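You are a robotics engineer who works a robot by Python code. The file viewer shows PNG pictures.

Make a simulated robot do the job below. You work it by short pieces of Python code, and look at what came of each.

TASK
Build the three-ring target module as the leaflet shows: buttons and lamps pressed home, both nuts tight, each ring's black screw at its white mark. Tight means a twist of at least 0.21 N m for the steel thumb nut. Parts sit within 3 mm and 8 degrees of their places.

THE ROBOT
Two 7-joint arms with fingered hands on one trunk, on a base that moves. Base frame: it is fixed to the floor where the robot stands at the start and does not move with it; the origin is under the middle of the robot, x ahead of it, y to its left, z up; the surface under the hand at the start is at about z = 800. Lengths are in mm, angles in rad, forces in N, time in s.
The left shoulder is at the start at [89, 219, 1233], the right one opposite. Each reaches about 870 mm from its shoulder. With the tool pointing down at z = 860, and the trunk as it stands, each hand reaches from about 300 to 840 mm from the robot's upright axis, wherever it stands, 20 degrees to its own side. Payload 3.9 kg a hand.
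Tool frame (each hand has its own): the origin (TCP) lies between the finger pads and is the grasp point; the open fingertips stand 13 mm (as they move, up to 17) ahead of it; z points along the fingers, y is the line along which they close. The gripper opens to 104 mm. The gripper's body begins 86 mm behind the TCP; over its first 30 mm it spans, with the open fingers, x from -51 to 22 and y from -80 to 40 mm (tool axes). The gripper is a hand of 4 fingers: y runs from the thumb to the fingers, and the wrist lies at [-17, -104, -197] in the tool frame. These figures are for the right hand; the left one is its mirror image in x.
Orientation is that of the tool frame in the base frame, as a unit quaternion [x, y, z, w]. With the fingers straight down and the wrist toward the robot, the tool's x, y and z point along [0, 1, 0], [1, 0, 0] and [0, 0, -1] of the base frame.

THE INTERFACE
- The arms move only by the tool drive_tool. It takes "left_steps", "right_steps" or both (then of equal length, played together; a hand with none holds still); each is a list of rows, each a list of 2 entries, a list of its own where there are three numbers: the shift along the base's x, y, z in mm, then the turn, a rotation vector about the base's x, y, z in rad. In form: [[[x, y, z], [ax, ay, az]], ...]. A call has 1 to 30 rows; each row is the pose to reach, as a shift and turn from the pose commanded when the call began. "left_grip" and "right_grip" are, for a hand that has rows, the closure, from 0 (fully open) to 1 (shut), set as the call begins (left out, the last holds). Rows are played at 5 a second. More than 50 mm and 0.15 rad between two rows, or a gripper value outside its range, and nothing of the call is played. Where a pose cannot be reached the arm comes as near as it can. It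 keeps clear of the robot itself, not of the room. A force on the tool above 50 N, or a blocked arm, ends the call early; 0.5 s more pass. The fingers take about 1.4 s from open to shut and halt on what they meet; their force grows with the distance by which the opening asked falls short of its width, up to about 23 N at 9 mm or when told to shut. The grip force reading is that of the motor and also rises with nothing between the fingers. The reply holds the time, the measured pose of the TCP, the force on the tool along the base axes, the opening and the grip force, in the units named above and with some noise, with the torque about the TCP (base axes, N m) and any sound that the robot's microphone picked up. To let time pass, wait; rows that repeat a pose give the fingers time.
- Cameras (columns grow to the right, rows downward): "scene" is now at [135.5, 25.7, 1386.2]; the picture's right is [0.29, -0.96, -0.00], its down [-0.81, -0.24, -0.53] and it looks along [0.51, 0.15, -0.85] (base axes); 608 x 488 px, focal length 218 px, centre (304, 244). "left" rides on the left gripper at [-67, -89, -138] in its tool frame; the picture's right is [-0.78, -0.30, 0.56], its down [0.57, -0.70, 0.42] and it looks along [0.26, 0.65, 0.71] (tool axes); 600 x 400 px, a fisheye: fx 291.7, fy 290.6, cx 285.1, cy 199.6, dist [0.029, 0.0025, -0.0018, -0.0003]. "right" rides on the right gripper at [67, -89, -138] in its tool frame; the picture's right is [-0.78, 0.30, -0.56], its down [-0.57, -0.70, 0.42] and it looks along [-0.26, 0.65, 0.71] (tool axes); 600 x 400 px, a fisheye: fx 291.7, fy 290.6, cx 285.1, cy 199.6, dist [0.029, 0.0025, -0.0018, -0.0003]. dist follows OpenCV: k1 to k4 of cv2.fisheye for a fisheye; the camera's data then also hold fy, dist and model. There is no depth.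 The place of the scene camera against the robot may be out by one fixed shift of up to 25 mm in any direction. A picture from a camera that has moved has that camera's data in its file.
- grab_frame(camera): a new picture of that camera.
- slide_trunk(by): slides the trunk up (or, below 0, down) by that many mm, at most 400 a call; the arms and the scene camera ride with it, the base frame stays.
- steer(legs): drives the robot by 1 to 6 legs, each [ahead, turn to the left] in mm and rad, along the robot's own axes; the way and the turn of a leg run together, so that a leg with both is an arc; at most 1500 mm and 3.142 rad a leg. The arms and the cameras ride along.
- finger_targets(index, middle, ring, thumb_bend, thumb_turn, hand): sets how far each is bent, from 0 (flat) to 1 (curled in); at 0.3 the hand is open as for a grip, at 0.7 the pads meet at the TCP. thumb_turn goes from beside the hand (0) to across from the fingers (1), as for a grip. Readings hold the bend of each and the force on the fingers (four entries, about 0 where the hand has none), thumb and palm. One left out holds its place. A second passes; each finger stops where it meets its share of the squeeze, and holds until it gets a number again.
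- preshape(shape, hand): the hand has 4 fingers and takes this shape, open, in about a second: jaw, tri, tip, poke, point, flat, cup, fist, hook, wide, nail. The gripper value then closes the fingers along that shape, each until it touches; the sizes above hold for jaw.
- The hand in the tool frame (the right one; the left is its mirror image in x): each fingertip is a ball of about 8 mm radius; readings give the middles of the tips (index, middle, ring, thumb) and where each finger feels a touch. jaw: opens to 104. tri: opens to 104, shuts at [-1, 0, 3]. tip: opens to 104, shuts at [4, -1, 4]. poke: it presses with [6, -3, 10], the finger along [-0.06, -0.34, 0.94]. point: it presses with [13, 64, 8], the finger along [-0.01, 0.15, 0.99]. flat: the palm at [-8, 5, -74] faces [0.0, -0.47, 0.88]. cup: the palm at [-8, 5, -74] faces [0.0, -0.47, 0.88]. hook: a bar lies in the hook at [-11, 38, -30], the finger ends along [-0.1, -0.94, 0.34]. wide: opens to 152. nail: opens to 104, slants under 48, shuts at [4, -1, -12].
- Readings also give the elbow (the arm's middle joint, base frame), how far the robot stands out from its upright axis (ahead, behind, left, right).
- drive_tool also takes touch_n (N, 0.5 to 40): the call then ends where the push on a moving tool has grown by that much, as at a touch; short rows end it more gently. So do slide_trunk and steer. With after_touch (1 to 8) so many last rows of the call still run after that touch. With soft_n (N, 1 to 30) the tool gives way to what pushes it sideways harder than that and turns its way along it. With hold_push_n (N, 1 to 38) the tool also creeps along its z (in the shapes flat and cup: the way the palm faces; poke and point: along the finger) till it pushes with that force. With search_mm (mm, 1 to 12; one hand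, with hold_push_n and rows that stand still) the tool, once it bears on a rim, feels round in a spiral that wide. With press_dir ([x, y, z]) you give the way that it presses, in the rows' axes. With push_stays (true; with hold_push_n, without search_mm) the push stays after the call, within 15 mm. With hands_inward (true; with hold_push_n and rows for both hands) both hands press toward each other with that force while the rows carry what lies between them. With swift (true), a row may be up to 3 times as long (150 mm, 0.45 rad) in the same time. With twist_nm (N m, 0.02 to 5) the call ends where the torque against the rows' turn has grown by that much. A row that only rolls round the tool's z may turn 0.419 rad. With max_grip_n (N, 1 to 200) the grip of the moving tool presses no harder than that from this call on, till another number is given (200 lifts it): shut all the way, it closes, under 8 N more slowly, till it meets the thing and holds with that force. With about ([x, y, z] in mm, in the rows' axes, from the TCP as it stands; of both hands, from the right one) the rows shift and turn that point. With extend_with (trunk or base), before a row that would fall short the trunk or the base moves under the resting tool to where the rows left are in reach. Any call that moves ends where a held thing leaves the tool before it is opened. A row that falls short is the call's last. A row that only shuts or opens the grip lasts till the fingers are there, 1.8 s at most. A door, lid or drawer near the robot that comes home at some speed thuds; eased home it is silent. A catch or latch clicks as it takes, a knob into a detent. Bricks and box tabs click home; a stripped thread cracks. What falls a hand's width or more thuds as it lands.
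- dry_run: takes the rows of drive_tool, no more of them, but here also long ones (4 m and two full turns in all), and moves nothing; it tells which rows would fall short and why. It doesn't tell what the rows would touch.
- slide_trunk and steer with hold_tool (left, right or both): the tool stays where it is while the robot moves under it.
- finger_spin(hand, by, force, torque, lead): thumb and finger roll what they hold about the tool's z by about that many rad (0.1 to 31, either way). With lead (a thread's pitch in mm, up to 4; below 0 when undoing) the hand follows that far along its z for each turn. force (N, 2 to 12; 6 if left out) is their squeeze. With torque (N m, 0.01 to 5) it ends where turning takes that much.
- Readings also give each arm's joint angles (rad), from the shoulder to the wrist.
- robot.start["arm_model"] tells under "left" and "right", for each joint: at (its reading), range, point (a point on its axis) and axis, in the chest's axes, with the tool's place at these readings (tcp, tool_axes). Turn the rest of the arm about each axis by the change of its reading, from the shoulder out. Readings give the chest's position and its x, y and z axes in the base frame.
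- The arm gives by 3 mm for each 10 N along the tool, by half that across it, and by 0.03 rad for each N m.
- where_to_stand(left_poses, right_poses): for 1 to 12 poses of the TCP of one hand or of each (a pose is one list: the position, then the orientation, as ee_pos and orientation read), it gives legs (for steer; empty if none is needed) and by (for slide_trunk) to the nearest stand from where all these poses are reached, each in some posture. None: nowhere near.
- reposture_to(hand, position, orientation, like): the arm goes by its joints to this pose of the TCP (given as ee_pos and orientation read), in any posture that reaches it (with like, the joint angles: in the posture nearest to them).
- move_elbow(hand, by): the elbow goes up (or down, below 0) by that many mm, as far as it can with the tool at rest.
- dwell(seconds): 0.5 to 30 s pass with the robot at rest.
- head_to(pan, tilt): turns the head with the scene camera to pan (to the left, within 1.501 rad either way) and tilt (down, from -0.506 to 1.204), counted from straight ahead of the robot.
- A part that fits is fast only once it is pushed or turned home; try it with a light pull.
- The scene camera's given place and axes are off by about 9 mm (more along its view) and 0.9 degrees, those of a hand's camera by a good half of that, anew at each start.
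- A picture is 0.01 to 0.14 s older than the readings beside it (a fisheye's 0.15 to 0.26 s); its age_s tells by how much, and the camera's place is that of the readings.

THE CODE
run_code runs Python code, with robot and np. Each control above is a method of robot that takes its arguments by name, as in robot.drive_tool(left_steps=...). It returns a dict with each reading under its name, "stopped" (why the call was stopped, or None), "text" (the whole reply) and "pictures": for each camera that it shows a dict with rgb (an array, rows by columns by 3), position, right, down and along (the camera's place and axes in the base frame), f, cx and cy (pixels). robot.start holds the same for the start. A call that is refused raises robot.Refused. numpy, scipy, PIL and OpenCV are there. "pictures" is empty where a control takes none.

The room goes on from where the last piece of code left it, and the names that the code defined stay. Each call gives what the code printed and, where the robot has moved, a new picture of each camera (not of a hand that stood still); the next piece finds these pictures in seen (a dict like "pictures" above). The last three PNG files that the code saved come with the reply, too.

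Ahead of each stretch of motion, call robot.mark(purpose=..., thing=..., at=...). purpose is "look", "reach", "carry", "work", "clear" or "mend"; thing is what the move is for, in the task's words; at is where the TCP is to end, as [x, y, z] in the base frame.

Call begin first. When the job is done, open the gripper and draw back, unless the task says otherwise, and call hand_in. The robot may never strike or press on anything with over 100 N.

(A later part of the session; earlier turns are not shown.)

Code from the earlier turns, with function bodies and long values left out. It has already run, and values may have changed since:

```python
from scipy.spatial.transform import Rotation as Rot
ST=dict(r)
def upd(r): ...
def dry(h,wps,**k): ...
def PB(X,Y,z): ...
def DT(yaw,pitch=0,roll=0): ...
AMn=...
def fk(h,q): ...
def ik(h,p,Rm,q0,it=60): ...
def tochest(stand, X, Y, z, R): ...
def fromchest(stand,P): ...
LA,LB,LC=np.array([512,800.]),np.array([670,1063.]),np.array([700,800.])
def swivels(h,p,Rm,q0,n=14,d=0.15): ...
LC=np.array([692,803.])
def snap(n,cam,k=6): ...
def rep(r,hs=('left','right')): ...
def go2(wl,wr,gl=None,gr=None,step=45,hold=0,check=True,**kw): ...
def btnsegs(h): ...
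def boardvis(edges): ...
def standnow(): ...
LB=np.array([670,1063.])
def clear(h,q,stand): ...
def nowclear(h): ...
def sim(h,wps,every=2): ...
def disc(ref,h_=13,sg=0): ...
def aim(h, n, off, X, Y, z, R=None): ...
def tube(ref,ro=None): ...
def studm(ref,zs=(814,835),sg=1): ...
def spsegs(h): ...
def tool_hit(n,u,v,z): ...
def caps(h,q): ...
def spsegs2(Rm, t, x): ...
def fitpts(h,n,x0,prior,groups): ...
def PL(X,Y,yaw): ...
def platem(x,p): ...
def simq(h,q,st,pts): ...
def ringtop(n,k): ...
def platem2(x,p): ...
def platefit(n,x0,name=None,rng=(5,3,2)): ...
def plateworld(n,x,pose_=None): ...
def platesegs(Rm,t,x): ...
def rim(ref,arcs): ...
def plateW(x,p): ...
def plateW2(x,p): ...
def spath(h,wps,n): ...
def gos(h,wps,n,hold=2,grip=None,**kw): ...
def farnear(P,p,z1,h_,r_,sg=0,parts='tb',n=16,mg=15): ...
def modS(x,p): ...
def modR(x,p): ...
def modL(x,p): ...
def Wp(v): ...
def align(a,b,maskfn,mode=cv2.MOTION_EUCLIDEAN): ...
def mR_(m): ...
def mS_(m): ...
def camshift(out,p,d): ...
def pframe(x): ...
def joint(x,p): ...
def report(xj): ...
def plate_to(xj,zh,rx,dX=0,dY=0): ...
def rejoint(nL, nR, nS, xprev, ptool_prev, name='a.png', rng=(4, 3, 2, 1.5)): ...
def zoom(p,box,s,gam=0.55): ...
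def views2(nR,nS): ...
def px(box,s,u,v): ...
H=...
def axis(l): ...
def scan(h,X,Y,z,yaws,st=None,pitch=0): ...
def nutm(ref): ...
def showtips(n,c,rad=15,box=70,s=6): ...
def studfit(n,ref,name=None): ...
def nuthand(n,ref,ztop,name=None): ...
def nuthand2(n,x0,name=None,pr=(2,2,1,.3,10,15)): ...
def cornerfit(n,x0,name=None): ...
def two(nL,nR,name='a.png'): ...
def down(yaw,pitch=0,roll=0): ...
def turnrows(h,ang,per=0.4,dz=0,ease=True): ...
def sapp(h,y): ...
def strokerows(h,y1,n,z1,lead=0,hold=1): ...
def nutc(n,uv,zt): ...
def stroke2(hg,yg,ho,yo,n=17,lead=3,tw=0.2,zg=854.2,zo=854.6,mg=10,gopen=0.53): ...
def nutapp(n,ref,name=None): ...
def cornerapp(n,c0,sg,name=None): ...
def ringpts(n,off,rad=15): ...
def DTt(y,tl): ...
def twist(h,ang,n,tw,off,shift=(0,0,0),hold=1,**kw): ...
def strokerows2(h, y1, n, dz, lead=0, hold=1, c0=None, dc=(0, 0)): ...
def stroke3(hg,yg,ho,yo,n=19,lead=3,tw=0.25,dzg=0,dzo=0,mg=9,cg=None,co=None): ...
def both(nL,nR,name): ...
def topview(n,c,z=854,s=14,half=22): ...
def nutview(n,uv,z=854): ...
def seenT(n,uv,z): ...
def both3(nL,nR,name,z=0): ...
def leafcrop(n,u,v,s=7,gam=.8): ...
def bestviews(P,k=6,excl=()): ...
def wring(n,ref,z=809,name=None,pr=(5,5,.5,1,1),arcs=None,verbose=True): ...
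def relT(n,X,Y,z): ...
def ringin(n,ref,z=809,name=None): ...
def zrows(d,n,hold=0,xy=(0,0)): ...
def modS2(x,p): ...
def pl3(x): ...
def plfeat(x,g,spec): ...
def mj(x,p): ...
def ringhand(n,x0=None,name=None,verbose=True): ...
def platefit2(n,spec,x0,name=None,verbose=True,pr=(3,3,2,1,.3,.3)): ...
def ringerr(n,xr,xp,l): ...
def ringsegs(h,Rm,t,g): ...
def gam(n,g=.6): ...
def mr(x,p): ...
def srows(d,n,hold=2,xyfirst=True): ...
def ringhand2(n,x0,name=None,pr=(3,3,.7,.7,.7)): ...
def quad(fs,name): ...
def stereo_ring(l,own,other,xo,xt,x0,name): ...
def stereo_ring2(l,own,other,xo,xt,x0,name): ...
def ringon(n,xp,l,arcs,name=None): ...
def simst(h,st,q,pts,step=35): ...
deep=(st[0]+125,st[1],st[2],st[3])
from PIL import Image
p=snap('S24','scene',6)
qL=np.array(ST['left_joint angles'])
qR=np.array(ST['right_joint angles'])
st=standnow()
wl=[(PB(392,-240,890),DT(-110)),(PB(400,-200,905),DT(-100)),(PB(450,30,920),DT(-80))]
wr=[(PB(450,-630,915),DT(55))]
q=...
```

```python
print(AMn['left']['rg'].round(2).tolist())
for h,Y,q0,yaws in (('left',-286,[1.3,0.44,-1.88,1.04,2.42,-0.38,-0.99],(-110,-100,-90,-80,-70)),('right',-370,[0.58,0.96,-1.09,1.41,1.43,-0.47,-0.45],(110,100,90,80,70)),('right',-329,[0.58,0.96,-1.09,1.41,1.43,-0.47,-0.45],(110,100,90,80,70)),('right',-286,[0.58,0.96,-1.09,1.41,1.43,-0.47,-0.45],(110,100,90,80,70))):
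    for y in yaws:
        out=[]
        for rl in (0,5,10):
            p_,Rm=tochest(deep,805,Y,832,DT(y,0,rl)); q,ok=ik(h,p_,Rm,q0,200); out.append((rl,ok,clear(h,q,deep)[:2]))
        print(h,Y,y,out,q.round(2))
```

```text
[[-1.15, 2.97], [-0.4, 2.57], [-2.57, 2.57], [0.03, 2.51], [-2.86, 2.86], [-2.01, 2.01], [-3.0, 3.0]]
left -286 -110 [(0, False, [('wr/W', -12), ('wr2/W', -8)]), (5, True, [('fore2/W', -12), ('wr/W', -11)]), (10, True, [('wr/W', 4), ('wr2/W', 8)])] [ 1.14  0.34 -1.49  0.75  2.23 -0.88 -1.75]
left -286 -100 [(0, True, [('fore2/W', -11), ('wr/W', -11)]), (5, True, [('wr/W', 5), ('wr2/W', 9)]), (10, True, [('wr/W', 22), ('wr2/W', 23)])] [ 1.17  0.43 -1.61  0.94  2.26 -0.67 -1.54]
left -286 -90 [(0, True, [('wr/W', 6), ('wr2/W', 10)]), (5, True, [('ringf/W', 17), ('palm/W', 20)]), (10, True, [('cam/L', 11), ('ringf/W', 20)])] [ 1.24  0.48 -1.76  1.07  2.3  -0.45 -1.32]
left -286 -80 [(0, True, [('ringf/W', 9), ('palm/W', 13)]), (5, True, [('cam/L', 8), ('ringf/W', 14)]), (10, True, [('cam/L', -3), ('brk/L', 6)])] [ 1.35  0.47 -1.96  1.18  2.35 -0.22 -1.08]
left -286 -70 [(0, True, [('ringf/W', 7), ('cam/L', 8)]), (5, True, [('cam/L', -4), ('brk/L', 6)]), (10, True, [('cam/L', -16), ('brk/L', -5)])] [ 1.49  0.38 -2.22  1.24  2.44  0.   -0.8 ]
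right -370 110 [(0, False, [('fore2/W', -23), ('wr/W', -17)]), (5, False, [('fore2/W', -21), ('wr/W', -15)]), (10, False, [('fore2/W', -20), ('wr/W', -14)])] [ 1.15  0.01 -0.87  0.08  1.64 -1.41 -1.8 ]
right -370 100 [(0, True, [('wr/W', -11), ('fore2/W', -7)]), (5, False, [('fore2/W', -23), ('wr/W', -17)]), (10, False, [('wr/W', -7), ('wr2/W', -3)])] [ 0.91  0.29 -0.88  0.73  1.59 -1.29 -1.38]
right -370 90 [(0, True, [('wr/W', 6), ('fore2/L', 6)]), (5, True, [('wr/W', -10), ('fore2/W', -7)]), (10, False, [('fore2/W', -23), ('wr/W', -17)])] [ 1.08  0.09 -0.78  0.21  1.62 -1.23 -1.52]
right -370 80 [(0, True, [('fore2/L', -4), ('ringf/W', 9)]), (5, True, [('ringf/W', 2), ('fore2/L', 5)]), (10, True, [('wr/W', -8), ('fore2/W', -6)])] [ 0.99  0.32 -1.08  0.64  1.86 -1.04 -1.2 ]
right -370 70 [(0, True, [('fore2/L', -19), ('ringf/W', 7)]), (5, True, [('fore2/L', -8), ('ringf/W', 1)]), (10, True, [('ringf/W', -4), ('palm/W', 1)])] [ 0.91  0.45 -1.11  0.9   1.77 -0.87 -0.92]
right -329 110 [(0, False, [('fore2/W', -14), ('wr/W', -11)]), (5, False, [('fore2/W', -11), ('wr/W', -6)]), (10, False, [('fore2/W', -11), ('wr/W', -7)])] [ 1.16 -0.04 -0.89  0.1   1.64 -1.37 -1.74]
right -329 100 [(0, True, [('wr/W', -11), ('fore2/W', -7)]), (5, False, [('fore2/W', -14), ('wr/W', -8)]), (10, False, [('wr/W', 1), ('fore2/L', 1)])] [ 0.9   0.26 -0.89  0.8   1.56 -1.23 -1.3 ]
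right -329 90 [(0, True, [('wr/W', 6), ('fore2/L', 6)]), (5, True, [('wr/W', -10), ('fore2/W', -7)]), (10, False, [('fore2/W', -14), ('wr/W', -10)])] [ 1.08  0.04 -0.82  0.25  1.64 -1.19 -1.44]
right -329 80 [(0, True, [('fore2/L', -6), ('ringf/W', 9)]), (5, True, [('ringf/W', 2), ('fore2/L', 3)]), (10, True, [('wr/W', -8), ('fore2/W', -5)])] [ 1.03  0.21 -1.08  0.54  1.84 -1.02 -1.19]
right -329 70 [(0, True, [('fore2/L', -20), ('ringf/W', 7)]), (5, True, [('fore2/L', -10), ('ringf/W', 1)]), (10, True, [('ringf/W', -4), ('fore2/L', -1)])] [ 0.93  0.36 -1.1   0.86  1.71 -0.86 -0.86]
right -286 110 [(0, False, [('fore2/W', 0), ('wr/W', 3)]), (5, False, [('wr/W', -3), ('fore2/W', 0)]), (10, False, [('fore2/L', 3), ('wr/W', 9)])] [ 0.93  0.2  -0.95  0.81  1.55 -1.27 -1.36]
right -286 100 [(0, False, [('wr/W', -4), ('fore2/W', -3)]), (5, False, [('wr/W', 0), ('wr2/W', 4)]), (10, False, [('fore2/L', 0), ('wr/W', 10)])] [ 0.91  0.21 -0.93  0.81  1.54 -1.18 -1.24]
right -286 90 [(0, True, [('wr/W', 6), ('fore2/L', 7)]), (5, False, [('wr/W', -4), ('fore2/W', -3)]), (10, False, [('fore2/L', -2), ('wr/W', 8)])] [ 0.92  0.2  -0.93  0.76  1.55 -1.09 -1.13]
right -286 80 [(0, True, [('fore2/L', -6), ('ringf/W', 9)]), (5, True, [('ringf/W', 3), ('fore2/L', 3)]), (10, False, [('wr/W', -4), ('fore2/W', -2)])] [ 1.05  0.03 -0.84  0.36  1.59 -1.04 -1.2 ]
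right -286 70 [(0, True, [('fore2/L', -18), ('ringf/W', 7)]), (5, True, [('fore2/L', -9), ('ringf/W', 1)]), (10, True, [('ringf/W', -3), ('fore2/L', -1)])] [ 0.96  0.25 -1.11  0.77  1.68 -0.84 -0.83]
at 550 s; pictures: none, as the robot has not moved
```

```python
for h,Y,q0,yaws,rls in (('left',-286,[1.3,0.44,-1.88,1.04,2.42,-0.38,-0.99],(-105,-100,-95),(6,8,10,12)),('right',-370,[0.58,0.96,-1.09,1.41,1.43,-0.47,-0.45],(105,100,95,90),(-6,-8,-10,-12)),('right',-329,[0.58,0.96,-1.09,1.41,1.43,-0.47,-0.45],(105,100,95,90),(-6,-8,-10,-12))):
    for y in yaws:
        out=[]
        for rl in rls:
            p_,Rm=tochest(deep,805,Y,832,DT(y,0,rl)); q,ok=ik(h,p_,Rm,q0,200); out.append((rl,ok,clear(h,q,deep)[:2]))
        print(h,Y,y,out,q.round(2),fromchest(deep,fk(h,q)[2][3]).round())
```

```text
left -286 -105 [(6, True, [('wr/W', 0), ('wr2/W', 4)]), (8, True, [('wr/W', 6), ('wr2/W', 10)]), (10, True, [('wr/W', 13), ('wr2/W', 17)]), (12, True, [('wr/W', 19), ('wr2/W', 23)])] [ 1.15  0.43 -1.57  0.92  2.25 -0.72 -1.65] [ 555.  -44. 1231.]
left -286 -100 [(6, True, [('wr/W', 8), ('wr2/W', 12)]), (8, True, [('wr/W', 15), ('wr2/W', 18)]), (10, True, [('wr/W', 22), ('wr2/W', 23)]), (12, True, [('cam/L', 25), ('ringf/W', 25)])] [ 1.17  0.46 -1.63  1.    2.26 -0.61 -1.54] [ 557.  -35. 1239.]
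left -286 -95 [(6, True, [('wr/W', 17), ('wr2/W', 19)]), (8, True, [('ringf/W', 21), ('wr2/W', 24)]), (10, True, [('cam/L', 20), ('ringf/W', 22)]), (12, True, [('cam/L', 15), ('ringf/W', 23)])] [ 1.21  0.48 -1.71  1.06  2.28 -0.5  -1.43] [ 560.  -31. 1249.]
right -370 105 [(-6, True, [('wr/W', 0), ('wr2/W', 3)]), (-8, True, [('wr/W', 6), ('fore2/L', 7)]), (-10, True, [('fore2/L', 4), ('wr/W', 13)]), (-12, True, [('fore2/L', 0), ('wr/W', 19)])] [ 0.89  0.49 -1.11  1.01  1.76 -0.92 -1.58] [ 517. -603. 1183.]
right -370 100 [(-6, True, [('fore2/L', 6), ('wr/W', 8)]), (-8, True, [('fore2/L', 3), ('wr/W', 15)]), (-10, True, [('fore2/L', 0), ('wr/W', 22)]), (-12, True, [('fore2/L', -4), ('ringf/W', 25)])] [ 0.87  0.53 -1.13  1.08  1.73 -0.85 -1.46] [ 513. -614. 1182.]
right -370 95 [(-6, True, [('fore2/L', 1), ('wr/W', 17)]), (-8, True, [('fore2/L', -2), ('ringf/W', 21)]), (-10, True, [('fore2/L', -5), ('cam/L', 20)]), (-12, True, [('fore2/L', -10), ('cam/L', 15)])] [ 0.86  0.56 -1.15  1.15  1.67 -0.77 -1.32] [ 508. -623. 1181.]
right -370 90 [(-6, True, [('fore2/L', -4), ('ringf/W', 18)]), (-8, True, [('fore2/L', -7), ('cam/L', 16)]), (-10, True, [('fore2/L', -12), ('cam/L', 11)]), (-12, True, [('fore2/L', -17), ('cam/L', 6)])] [ 0.84  0.59 -1.17  1.21  1.6  -0.7  -1.17] [ 504. -631. 1181.]
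right -329 105 [(-6, True, [('wr/W', 0), ('wr2/W', 3)]), (-8, True, [('wr/W', 6), ('fore2/L', 7)]), (-10, True, [('fore2/L', 3), ('wr/W', 13)]), (-12, True, [('fore2/L', 0), ('wr/W', 19)])] [ 0.92  0.4  -1.14  0.96  1.74 -0.89 -1.53] [ 524. -577. 1182.]
right -329 100 [(-6, True, [('fore2/L', 6), ('wr/W', 9)]), (-8, True, [('fore2/L', 2), ('wr/W', 15)]), (-10, True, [('fore2/L', -1), ('wr/W', 22)]), (-12, True, [('fore2/L', -5), ('ringf/W', 25)])] [ 0.91  0.44 -1.16  1.04  1.69 -0.82 -1.4 ] [ 520. -589. 1181.]
right -329 95 [(-6, True, [('fore2/L', 1), ('wr/W', 17)]), (-8, True, [('fore2/L', -3), ('ringf/W', 21)]), (-10, True, [('fore2/L', -7), ('cam/L', 20)]), (-12, True, [('fore2/L', -11), ('cam/L', 15)])] [ 0.89  0.48 -1.18  1.11  1.63 -0.74 -1.25] [ 516. -599. 1180.]
right -329 90 [(-6, True, [('fore2/L', -5), ('ringf/W', 18)]), (-8, True, [('fore2/L', -9), ('cam/L', 16)]), (-10, True, [('fore2/L', -14), ('cam/L', 11)]), (-12, True, [('fore2/L', -18), ('cam/L', 6)])] [ 0.88  0.5  -1.22  1.17  1.55 -0.67 -1.09] [ 513. -607. 1179.]
at 550 s; pictures: none, as the robot has not moved
```

```python
robot.mark(purpose='clear',thing='left white ring',at=PB(460,30,920).tolist())
wl=[(PB(392,-240,893),DT(-110)),(PB(405,-170,908),DT(-106)),(PB(460,30,920),DT(-97))]
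wr=[(PB(450,-630,915),DT(55))]
r=go2(wl,wr)
nowclear('left'); nowclear('right')
```

```text
t 552.8 stopped: None
  left T [459.5  30.3 920.9] yawT -96.9 tiltT [ 0.1 -0.2] F [0.1 1.1 0.8] Tq [-0.01 -0.04  0.02] gap 100.5 gf 0.1 [0.0, 0.1, 0.0, 0.1, 0.0, 0.1]
  right T [ 450.7 -630.   915.8] yawT 55.1 tiltT [0.1 0.1] F [-0.1  0.3  0.7] Tq [ 0.03  0.02 -0.03] gap 101.1 gf 0.1 [0.0, 0.0, 0.1, 0.0, 0.0, 0.1]
left [1.204, 1.571, -2.133, 1.693, -0.408, 0.785, 0.859] elbow [ 262.9  188.7 1374.6] [('ringf/L', 107), ('mid/L', 115), ('palm/L', 127)]
right [0.195, 1.747, -0.932, 2.192, 1.854, -0.291, -0.806] elbow [ 177.  -812.7 1367.4] [('ringf/B1', 107), ('mid/B1', 111), ('mid/L', 128)]
at 553 s; pictures: scene, right, left
```

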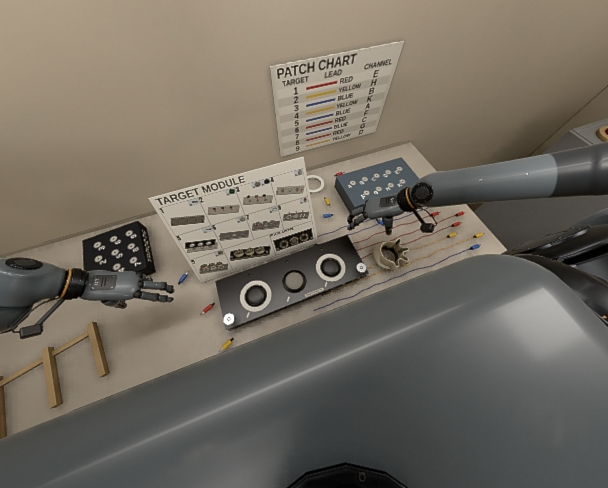

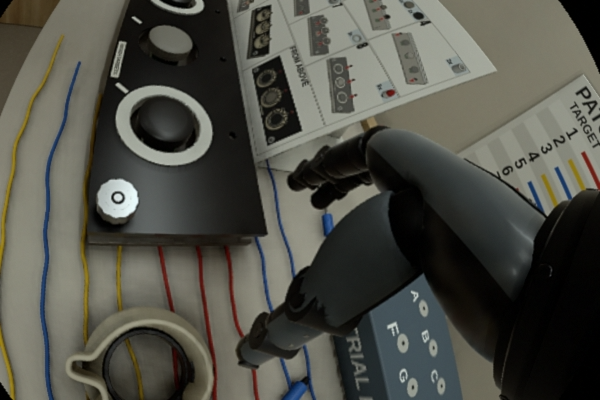

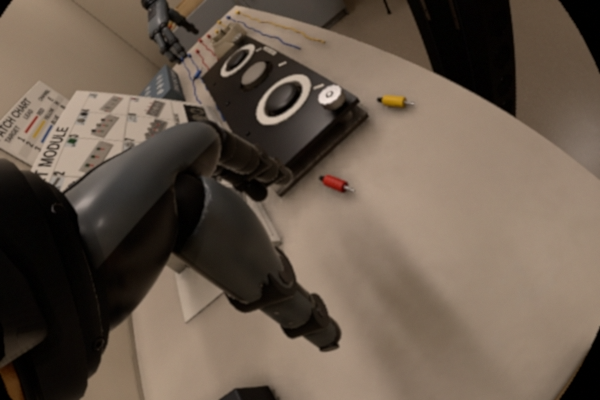

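```python
pR=snap('R65','right'); pL=snap('L70','left'); pS=snap('S25','scene')
Image.fromarray(zoom(pR,(40,280,260,400),5,.8)).save('/tmp/a.png')
Image.fromarray(zoom(pR,(225,0,500,170),5,.8)).save('/tmp/b.png')
Image.fromarray(zoom(pS,(200,220,440,350),6,.8)).save('/tmp/c.png')
```

```text
at 553 s; pictures: a.png, b.png, c.png
```

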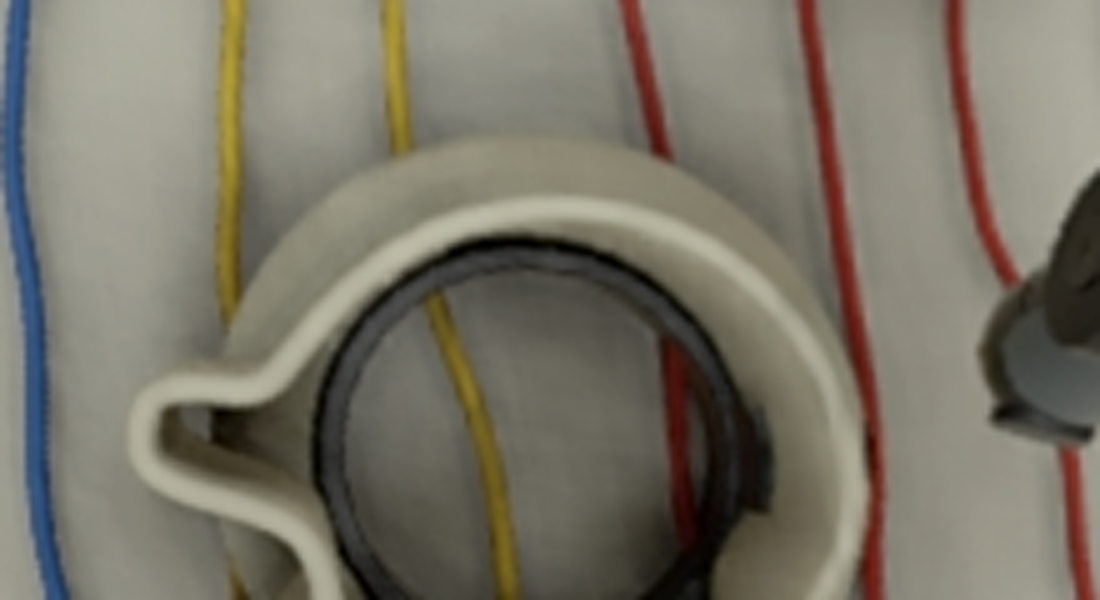

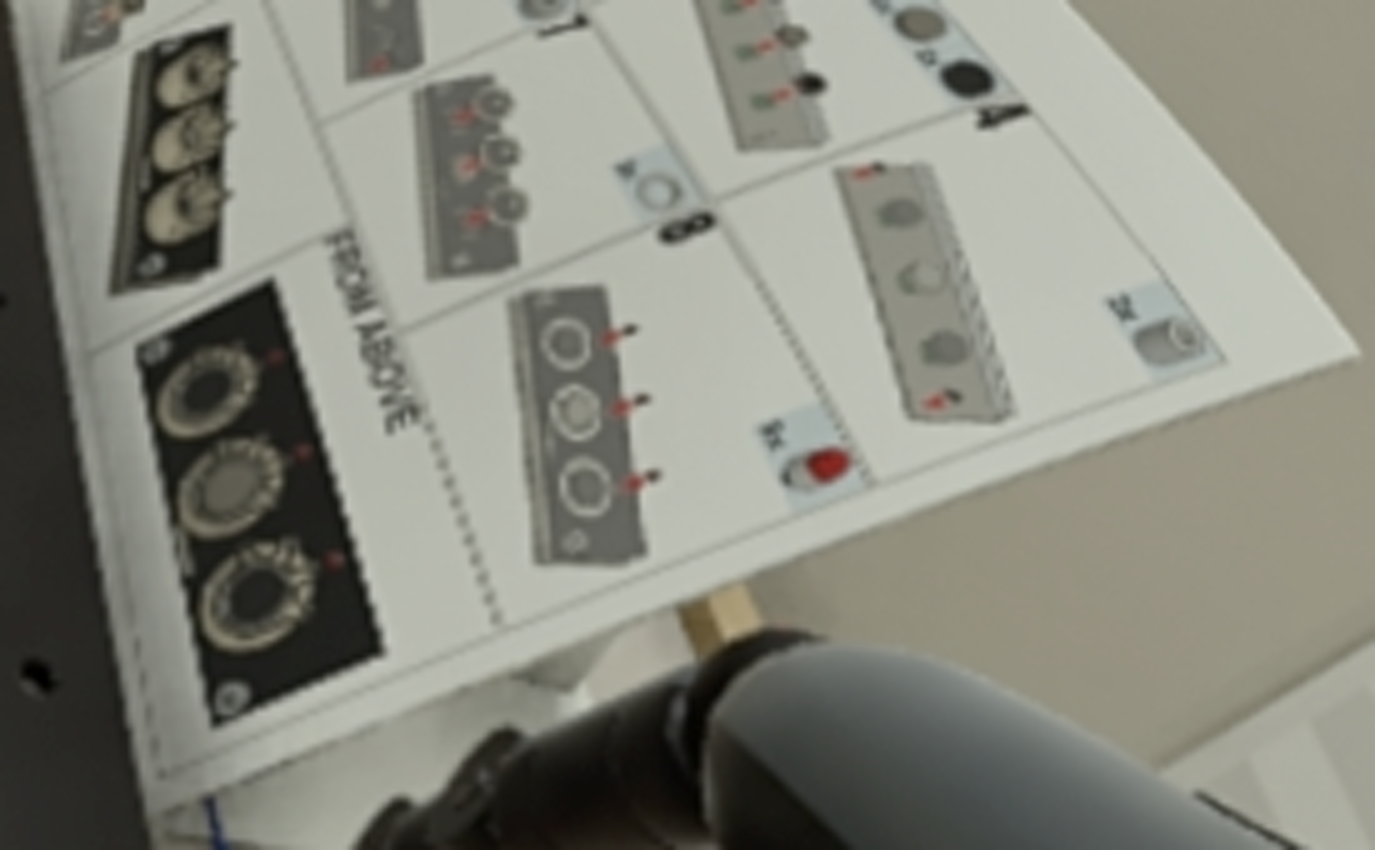

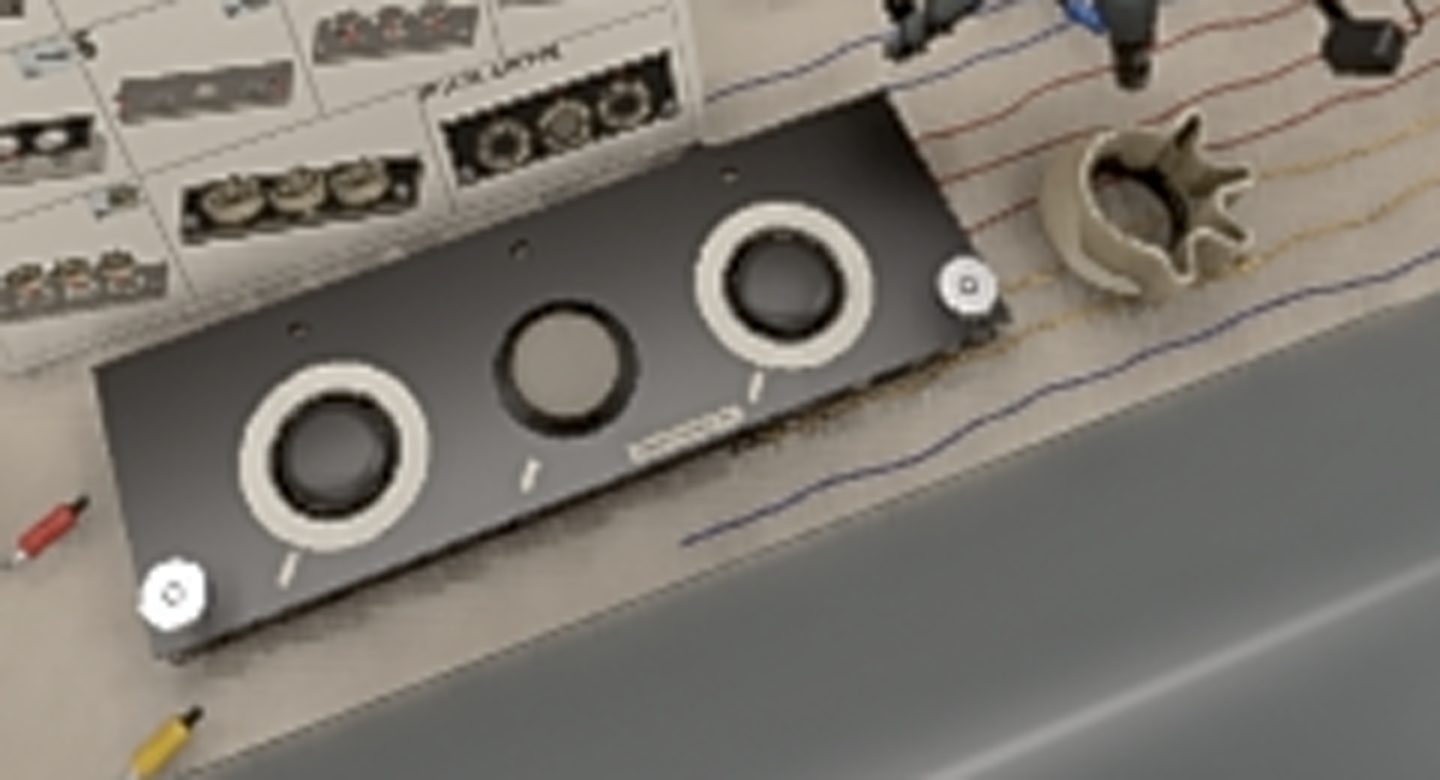

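```python
robot.mark(purpose='reach',thing='third white ring',at=PB(775,-569,865).tolist())
r=upd(robot.steer(legs=[[125,0]])); rep(r); print(standnow())
```

```text
t 554.7 stopped: None
  left T [584.1  28.5 920.9] yawT -97.1 tiltT [ 0.1 -0.1] F [-0.6 -0.2 -0.1] Tq [ 0.   -0.03  0.02] gap 100.5 gf 0.1 [0.0, 0.0, 0.0, 0.1, 0.0, 0.1]
  right T [ 575.7 -629.8  916. ] yawT 55.1 tiltT [0.1 0.1] F [-0.1 -0.4  0. ] Tq [-0.01  0.   -0.01] gap 101.1 gf 0.1 [0.0, 0.1, 0.1, 0.1, 0.0, 0.0]
(np.float64(198.8914200027636), np.float64(-301.53860954989545), np.float64(-0.35398532117164194), 1334.7)
at 555 s; pictures: scene, right, left
```

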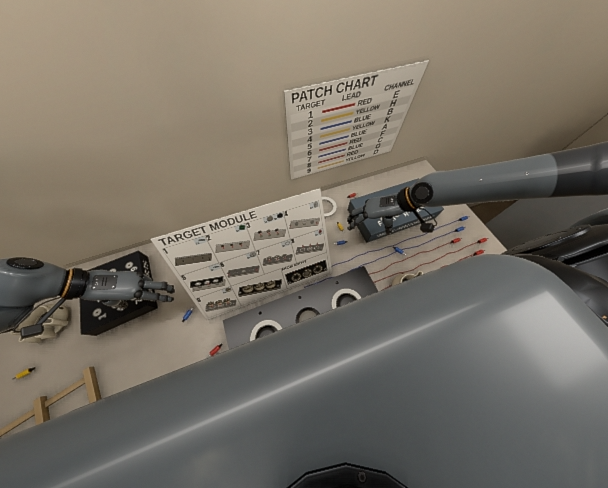

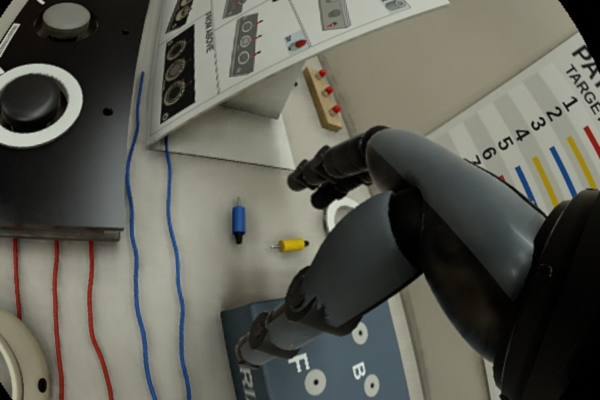

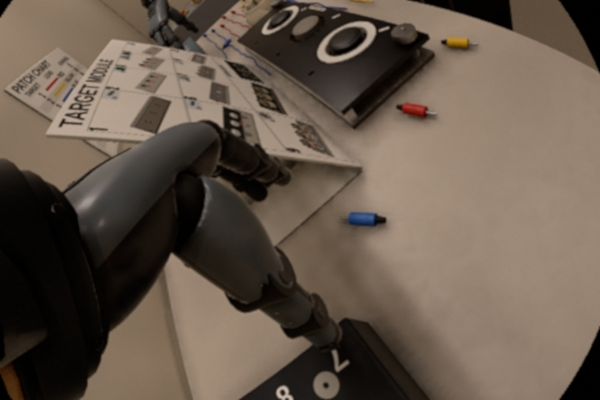

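```python
pR=snap('R66','right'); pL=snap('L71','left'); pS=snap('S26','scene')
Image.fromarray(zoom(pR,(285,50,365,150),10,.8)).save('/tmp/a.png')
Image.fromarray(zoom(pR,(0,295,110,400),8,.8)).save('/tmp/b.png')
for uv in ((321,74),(328,91),(336,109)): print(H(pR,uv,828))
print('screw',H(pR,(42,385),820),H(pR,(42,385),830))
print('W2',H(pS,(326,206),809), H(pS,(337,205),809))
print('leaflet corners', H(pR,(149,149),800),H(pR,(293,169),800),H(pL,(362,169),800))
deep=standnow()
qL=np.array(ST['left_joint angles']); qR=np.array(ST['right_joint angles']); print(qL,qR)
q=simst('left',deep,qL,[((584,29,921),DT(-97)),((690,35,920),DT(-97,0,5)),((790,10,912),DT(-98,0,10)),((805,-120,885),DT(-98,0,10)),((805,-286,865),DT(-98,0,10)),((805,-286,832),DT(-98,0,10)),((805,-329,832),DT(-98,0,10)),((805,-370,832),DT(-98,0,10))])
```

```text
[ 799.6 -282.7  828. ]
[ 800.5 -326.9  828. ]
[ 803.7 -368.   828. ]
screw [ 425.3 -699.3  820. ] [ 427.3 -697.8  830. ]
W2 [ 770.4 -580.9  809. ] [ 759.7 -623.3  809. ]
leaflet corners [ 517.6 -489.9  800. ] [ 702.4 -486.4  800. ] [507.3 -72.1 800. ]
[ 1.204  1.567 -2.135  1.691 -0.408  0.784  0.859] [ 0.197  1.747 -0.932  2.192  1.852 -0.293 -0.803]
  [690  35 920] True [ 1.2   1.34 -2.06  1.36 -0.27  0.88  0.8 ] elbow [ 443.  164. 1346.] worst (42, 'mid/L') end [('mid/L', 48), ('thumb/B0', 56)]
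  [790  10 912] True [ 1.17  1.04 -2.01  0.96 -0.15  0.98  0.76] elbow [ 498.  114. 1301.] worst (38, 'ringf/W') end [('ringf/W', 38), ('wr2/W', 40)]
  [ 805 -120  885] True [ 1.2   0.83 -2.01  0.99 -0.16  0.78  0.91] elbow [ 531.   65. 1283.] worst (23, 'ringf/W') end [('ringf/W', 23), ('wr2/W', 25)]
  [ 805 -286  865] True [ 1.25  0.49 -2.04  0.88 -0.14  0.62  1.1 ] elbow [ 560.  -27. 1258.] worst (18, 'fore2/L') end [('fore2/L', 18), ('ringf/W', 23)]
  [ 805 -286  832] True [ 1.17  0.4  -2.04  0.73 -0.11  0.65  1.04] elbow [ 551.  -45. 1227.] worst (-6, 'fore2/L') end [('fore2/L', -6), ('ringf/W', 23)]
  [ 805 -329  832] True [ 1.18  0.28 -2.07  0.62 -0.09  0.66  1.09] elbow [ 550.  -79. 1219.] worst (-7, 'fore2/L') end [('fore2/L', -7), ('ringf/W', 23)]
  [ 805 -370  832] True [ 1.16  0.12 -2.12  0.44 -0.05  0.7   1.14] elbow [ 540. -119. 1204.] worst (-13, 'fore2/L') end [('fore2/L', -13), ('ringf/W', 23)]
at 555 s; pictures: a.png, b.png
```

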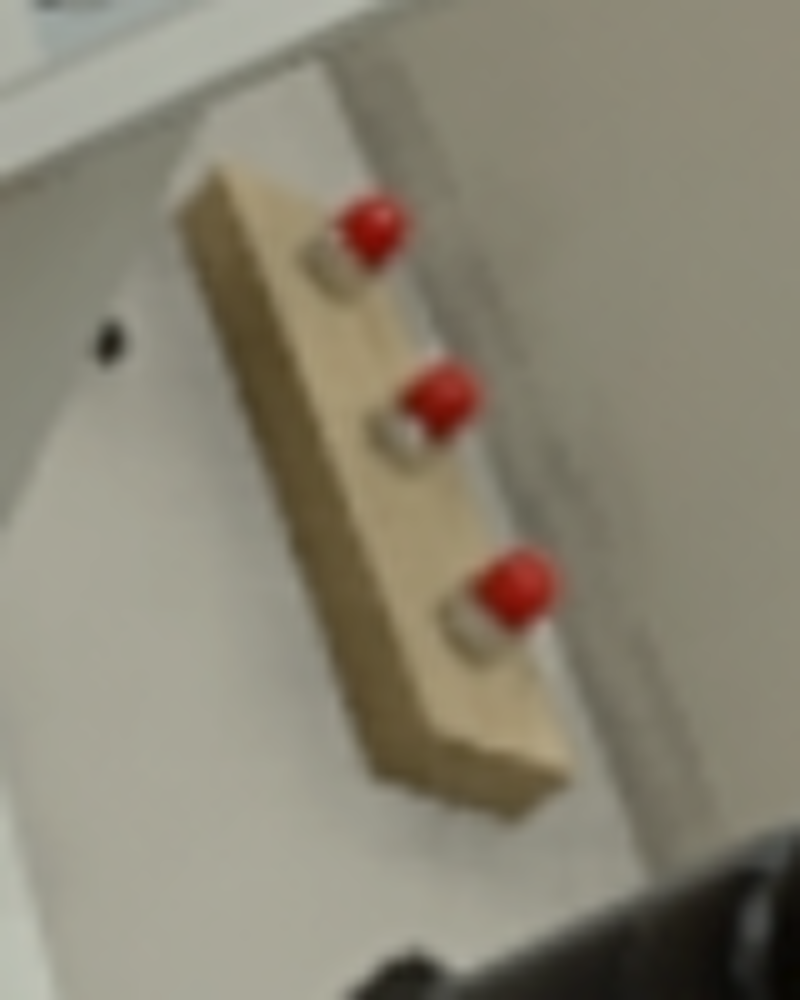

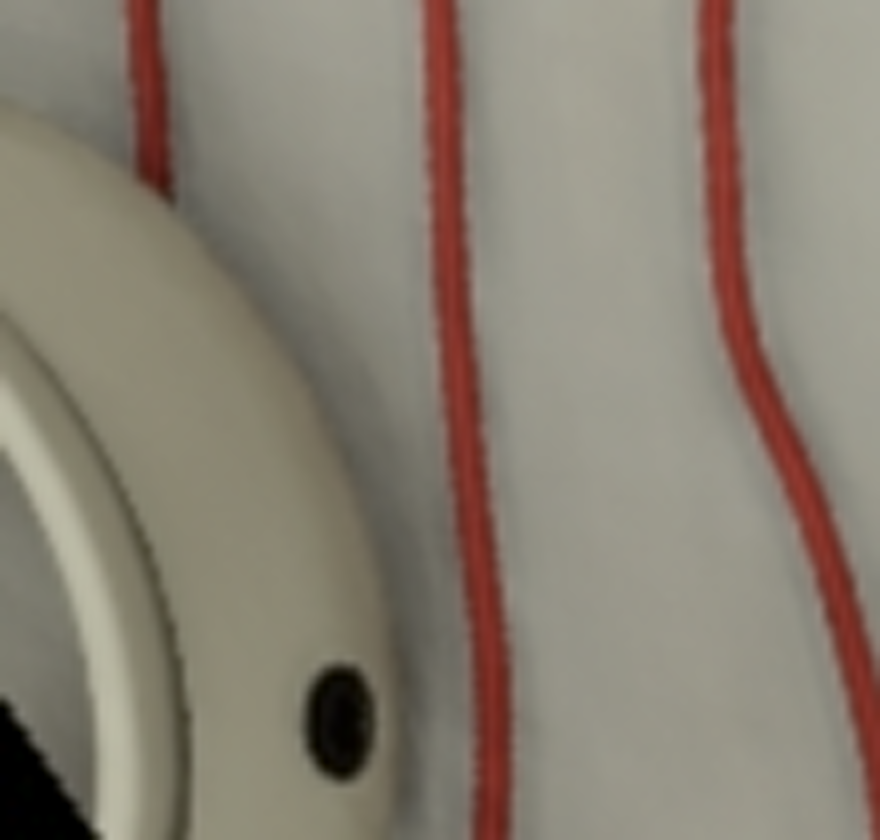

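```python
def bestpost(h,st,P,q0,yaws,rolls,tilts=(0,),top=3):
    res=[]
    for y in yaws:
        for rl in rolls:
            for tl in tilts:
                R=DT(y,0,rl)*Rot.from_euler('x',-tl,degrees=True); p_,Rm=tochest(st,*P,R)
                for q in swivels(h,p_,Rm,ik(h,p_,Rm,q0,200)[0],n=10,d=.25):
                    c=clear(h,q,st); res.append((c[0][1],y,rl,tl,q.round(2).tolist(),fromchest(st,fk(h,q)[2][3]).round().tolist(),c))
    res.sort(key=lambda a:-a[0])
    for a in res[:top]: print('  ',a)
    return res
for dX,cz in ((0,1334),(0,1260),(60,1334),(60,1400)):
    st=(deep[0]+dX,deep[1],deep[2],cz); print(st)
    for Y in (-284,-327):
        print(' left',Y); _=bestpost('left',st,(802,Y,830),[1.17,0.4,-2.04,0.73,-0.11,0.65,1.04],(-105,-97,-90),(4,8,12),top=1)
    for Y in (-327,-368):
        print(' right',Y); _=bestpost('right',st,(802,Y,830),[0.87,0.53,-1.13,1.08,1.73,-0.85,-1.46],(105,97,90),(-4,-8,-12),top=1)
p,R,pts,ax=fk('left',qL); print(fromchest(deep,pts).round(), ax.round(2))
```

```text
(np.float64(198.8914200027636), np.float64(-301.53860954989545), np.float64(-0.35398532117164194), 1334)
 left -284
   (7, -105, 8, 0, [1.3, 0.26, -2.51, 0.67, 0.46, 0.8, 0.8], [561.0, -83.0, 1243.0], [('fore2/L', 7), ('wr/W', 9), ('wr2/W', 13)])
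 left -327
   (1, -97, 4, 0, [1.26, 0.15, -2.52, 0.52, 0.44, 0.79, 1.05], [552.0, -111.0, 1225.0], [('fore2/L', 1), ('wr/W', 10), ('wr2/W', 14)])
 right -327
   (24, 97, -8, 0, [1.15, 0.42, -1.58, 0.91, 2.23, -0.68, -1.49], [551.0, -563.0, 1233.0], [('wr/W', 24), ('ringf/W', 24), ('wr2/W', 25)])
 right -368
   (24, 97, -8, 0, [1.13, 0.51, -1.57, 0.96, 2.25, -0.71, -1.55], [546.0, -590.0, 1236.0], [('wr/W', 24), ('ringf/W', 24), ('wr2/W', 25)])
(np.float64(198.8914200027636), np.float64(-301.53860954989545), np.float64(-0.35398532117164194), 1260)
 left -284
   (10, -97, 4, 0, [1.47, 0.47, -2.33, 1.0, 0.22, 0.68, 1.07], [576.0, -45.0, 1239.0], [('wr/W', 10), ('fore2/L', 12), ('wr2/W', 14)])
 left -327
   (10, -97, 4, 0, [1.48, 0.36, -2.34, 0.93, 0.24, 0.67, 1.13], [577.0, -74.0, 1232.0], [('wr/W', 10), ('fore2/L', 12), ('wr2/W', 14)])
 right -327
   (24, 97, -8, 0, [1.35, 0.59, -1.72, 1.2, 2.32, -0.62, -1.35], [564.0, -594.0, 1226.0], [('wr/W', 24), ('fore2/L', 24), ('ringf/W', 24)])
 right -368
   (24, 97, -8, 0, [1.32, 0.68, -1.7, 1.24, 2.34, -0.65, -1.42], [556.0, -620.0, 1228.0], [('wr/W', 24), ('ringf/W', 24), ('wr2/W', 25)])
(np.float64(258.8914200027636), np.float64(-301.53860954989545), np.float64(-0.35398532117164194), 1334)
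 left -284
   (21, -105, 12, 0, [1.29, 0.55, -2.2, 1.18, 0.15, 0.44, 0.74], [621.0, -12.0, 1271.0], [('fore2/L', 21), ('wr/W', 22), ('wr2/W', 26)])
 left -327
   (23, -97, 8, 0, [1.27, 0.45, -2.14, 1.09, 0.0, 0.4, 1.06], [622.0, -36.0, 1258.0], [('fore2/L', 23), ('wr/W', 23), ('ringf/W', 24)])
 right -327
   (24, 97, -8, 0, [1.15, 0.62, -1.68, 1.35, 2.03, -0.48, -1.21], [603.0, -617.0, 1249.0], [('wr/W', 24), ('ringf/W', 24), ('wr2/W', 25)])
 right -368
   (24, 97, -8, 0, [1.11, 0.71, -1.65, 1.38, 2.07, -0.52, -1.31], [593.0, -643.0, 1251.0], [('wr/W', 24), ('ringf/W', 24), ('wr2/W', 25)])
(np.float64(258.8914200027636), np.float64(-301.53860954989545), np.float64(-0.35398532117164194), 1400)
 left -284
   (16, -105, 12, 0, [1.23, 0.32, -2.43, 0.95, 0.62, 0.52, 0.45], [615.0, -62.0, 1297.0], [('fore2/L', 16), ('wr/W', 22), ('wr2/W', 26)])
 left -327
   (16, -105, 12, 0, [1.26, 0.19, -2.52, 0.9, 0.77, 0.51, 0.45], [615.0, -99.0, 1295.0], [('fore2/L', 16), ('wr/W', 23), ('wr2/W', 26)])
 right -327
   (24, 97, -8, 0, [0.95, 0.45, -1.52, 1.05, 1.97, -0.57, -1.4], [582.0, -586.0, 1253.0], [('wr/W', 24), ('ringf/W', 24), ('wr2/W', 25)])
 right -368
   (24, 97, -8, 0, [0.84, 0.53, -1.35, 1.1, 1.84, -0.66, -1.43], [561.0, -616.0, 1239.0], [('wr/W', 24), ('fore2/L', 24), ('ringf/W', 24)])
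[[ 270. -148. 1335.]
 [ 289.  -83. 1347.]
 [ 314.   -1. 1363.]
 [ 388.  189. 1375.]
 [ 456.  203. 1285.]
 [ 612.  132. 1118.]
 [ 608.  100. 1074.]] [[ 0.   -0.96 -0.3 ]
 [ 0.36 -0.28  0.89]
 [-0.28 -0.94 -0.18]
 [-0.78  0.33 -0.53]
 [-0.52  0.12  0.84]
 [-0.58  0.68 -0.46]
 [ 0.07  0.6   0.8 ]]
at 555 s; pictures: none, as the robot has not moved
```

```python
for cz in (1334,1290):
    st=(deep[0],deep[1],deep[2],cz)
    _=bestpost('right',st,(802,-284,830),[1.15, 0.42, -1.58, 0.91, 2.23, -0.68, -1.49],(105,97,90),(-4,-8,-12),top=4)
R8=DT(97,0,-8)
p_,Rm=tochest(deep,802,-284,830,R8)
for q in sorted(swivels('right',p_,Rm,[1.15, 0.42, -1.58, 0.91, 2.23, -0.68, -1.49],n=10,d=.2),key=lambda q:q[2]): print(q.round(2),fromchest(deep,fk('right',q)[2][3]).round(),clear('right',q,deep))
for Y in (-235,-360,-485):
    print(Y); _=bestpost('right',deep,(466,Y,862),qR,(97,85,70),(-8,0),top=3)
```

```text
(24, 97, -8, 0, [1.17, 0.3, -1.59, 0.83, 2.21, -0.68, -1.44], [552.0, -529.0, 1229.0], [('wr/W', 24), ('fore2/L', 24), ('ringf/W', 25)])
   (24, 97, -8, 0, [1.23, 0.28, -1.71, 0.79, 2.4, -0.65, -1.52], [557.0, -519.0, 1240.0], [('wr/W', 24), ('ringf/W', 24), ('wr2/W', 25)])
   (24, 97, -8, 0, [1.28, 0.25, -1.83, 0.74, 2.59, -0.65, -1.6], [560.0, -508.0, 1249.0], [('wr/W', 24), ('ringf/W', 24), ('wr2/W', 25)])
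   (22, 105, -12, 0, [1.14, 0.3, -1.54, 0.81, 2.2, -0.73, -1.62], [550.0, -531.0, 1224.0], [('fore2/L', 22), ('wr/W', 22), ('wr2/W', 26)])
   (24, 97, -8, 0, [1.34, 0.41, -1.77, 1.02, 2.4, -0.6, -1.4], [569.0, -545.0, 1235.0], [('wr/W', 24), ('ringf/W', 24), ('wr2/W', 25)])
   (24, 97, -8, 0, [1.39, 0.37, -1.87, 0.98, 2.59, -0.58, -1.49], [572.0, -532.0, 1247.0], [('wr/W', 24), ('ringf/W', 24), ('wr2/W', 25)])
   (24, 97, -8, 0, [1.44, 0.33, -1.98, 0.94, 2.78, -0.58, -1.59], [574.0, -519.0, 1256.0], [('wr/W', 24), ('ringf/W', 24), ('wr2/W', 25)])
   (22, 105, -12, 0, [1.31, 0.41, -1.72, 1.01, 2.39, -0.65, -1.57], [567.0, -549.0, 1230.0], [('wr/W', 22), ('wr2/W', 26), ('fore2/L', 29)])
[ 1.32  0.2  -1.97  0.68  2.81 -0.66 -1.69] [ 561. -493. 1255.] [('fore2/W', 21), ('wr/W', 24), ('ringf/W', 24)]
[ 1.29  0.23 -1.88  0.72  2.67 -0.65 -1.63] [ 560. -502. 1251.] [('wr/W', 24), ('ringf/W', 24), ('wr2/W', 25)]
[ 1.26  0.26 -1.78  0.76  2.51 -0.65 -1.57] [ 559. -512. 1245.] [('wr/W', 24), ('ringf/W', 24), ('wr2/W', 25)]
[ 1.21  0.28 -1.69  0.79  2.36 -0.66 -1.5 ] [ 556. -521. 1238.] [('wr/W', 24), ('ringf/W', 24), ('wr2/W', 25)]
[ 1.17  0.3  -1.59  0.82  2.21 -0.68 -1.44] [ 552. -529. 1229.] [('wr/W', 24), ('fore2/L', 24), ('ringf/W', 25)]
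[ 1.11  0.31 -1.48  0.84  2.06 -0.71 -1.4 ] [ 547. -535. 1218.] [('fore2/L', 17), ('wr/W', 24), ('ringf/W', 24)]
[ 1.06  0.31 -1.37  0.86  1.92 -0.75 -1.36] [ 540. -539. 1206.] [('fore2/L', 10), ('wr/W', 24), ('ringf/W', 24)]
[ 1.    0.3  -1.25  0.87  1.78 -0.79 -1.33] [ 533. -541. 1193.] [('fore2/L', 2), ('wr/W', 24), ('ringf/W', 24)]
[ 0.94  0.28 -1.13  0.87  1.65 -0.85 -1.32] [ 524. -540. 1180.] [('fore2/L', -4), ('wr/W', 24), ('ringf/W', 24)]
[ 0.89  0.25 -1.01  0.87  1.52 -0.9  -1.32] [ 516. -536. 1168.] [('fore2/L', -11), ('wr/W', 24), ('ringf/W', 24)]
[ 0.84  0.21 -0.88  0.87  1.39 -0.96 -1.33] [ 508. -529. 1157.] [('fore2/L', -17), ('wr/W', 24), ('ringf/W', 24)]
[ 0.8   0.16 -0.75  0.85  1.26 -1.02 -1.35] [ 500. -520. 1148.] [('fore2/L', -22), ('wr/W', 24), ('ringf/W', 24)]
[ 0.76  0.1  -0.62  0.84  1.14 -1.07 -1.38] [ 493. -508. 1141.] [('fore2/L', -26), ('wr/W', 24), ('ringf/W', 24)]
[ 0.74  0.04 -0.49  0.82  1.02 -1.12 -1.41] [ 487. -496. 1136.] [('fore2/L', -29), ('wr/W', 24), ('ringf/W', 24)]
[ 0.73 -0.02 -0.36  0.8   0.9  -1.16 -1.45] [ 482. -482. 1134.] [('fore2/L', -30), ('wr/W', 24), ('ringf/W', 24)]
-235
   (51, 97, -8, 0, [0.3, 0.64, -1.37, 2.13, 0.43, -0.88, -0.28], [361.0, -671.0, 1100.0], [('ringf/L', 51), ('mid/L', 52), ('thumb/L', 56)])
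   (51, 97, -8, 0, [0.44, 0.68, -1.49, 2.13, 0.41, -0.8, -0.14], [396.0, -677.0, 1120.0], [('ringf/L', 51), ('mid/L', 52), ('thumb/L', 56)])
   (51, 97, -8, 0, [0.57, 0.71, -1.61, 2.13, 0.38, -0.73, 0.01], [427.0, -677.0, 1141.0], [('ringf/L', 51), ('mid/L', 52), ('thumb/L', 56)])
-360
   (51, 97, -8, 0, [0.18, 1.06, -1.25, 2.32, 0.63, -0.69, -0.5], [320.0, -761.0, 1173.0], [('ringf/L', 51), ('mid/L', 52), ('thumb/L', 56)])
   (51, 97, -8, 0, [0.31, 1.1, -1.39, 2.32, 0.58, -0.62, -0.38], [346.0, -766.0, 1190.0], [('ringf/L', 51), ('mid/L', 52), ('thumb/L', 56)])
   (51, 97, -8, 0, [0.44, 1.13, -1.53, 2.31, 0.51, -0.55, -0.26], [369.0, -767.0, 1206.0], [('ringf/L', 51), ('mid/L', 52), ('thumb/L', 56)])
-485
   (51, 97, -8, 0, [0.12, 1.45, -1.14, 2.37, 1.13, -0.45, -0.93], [298.0, -808.0, 1277.0], [('ringf/L', 51), ('mid/L', 52), ('thumb/L', 56)])
   (51, 97, -8, 0, [0.27, 1.49, -1.31, 2.37, 1.09, -0.38, -0.87], [315.0, -809.0, 1289.0], [('ringf/L', 51), ('mid/L', 52), ('thumb/L', 56)])
   (51, 97, -8, 0, [0.42, 1.5, -1.48, 2.37, 1.04, -0.32, -0.81], [330.0, -808.0, 1299.0], [('ringf/L', 51), ('mid/L', 52), ('thumb/L', 56)])
at 555 s; pictures: none, as the robot has not moved
```

```python
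robot.mark(purpose='reach',thing='third white ring',at=PB(773,-571,811).tolist())
r=gos('right',[(PB(690,-612,905),DTt(50,1)),(PB(771,-573,858),DTt(45,1))],n=9)
nowclear('right')
p=snap('R67','right'); Image.fromarray(zoom(p,(0,0,600,400),2,.8)).save('/tmp/a.png')
```

```text
t 557.0 stopped: None
  right T [ 771.1 -572.5  858.3] yawT 45.3 tiltT [0.8 0.6] F [ 0.8 -0.1  0.4] Tq [ 0.02 -0.01  0.01] gap 101.1 gf 0.0 [0.1, 0.0, 0.1, 0.1, 0.0, 0.0]
right [0.564, 1.08, -1.044, 1.569, 1.408, -0.501, -0.379] elbow [ 409.9 -754.9 1219. ] [('ringf/W', 44), ('thumb/B1', 47), ('mid/W', 47)]
at 557 s; pictures: scene, right, a.png
```

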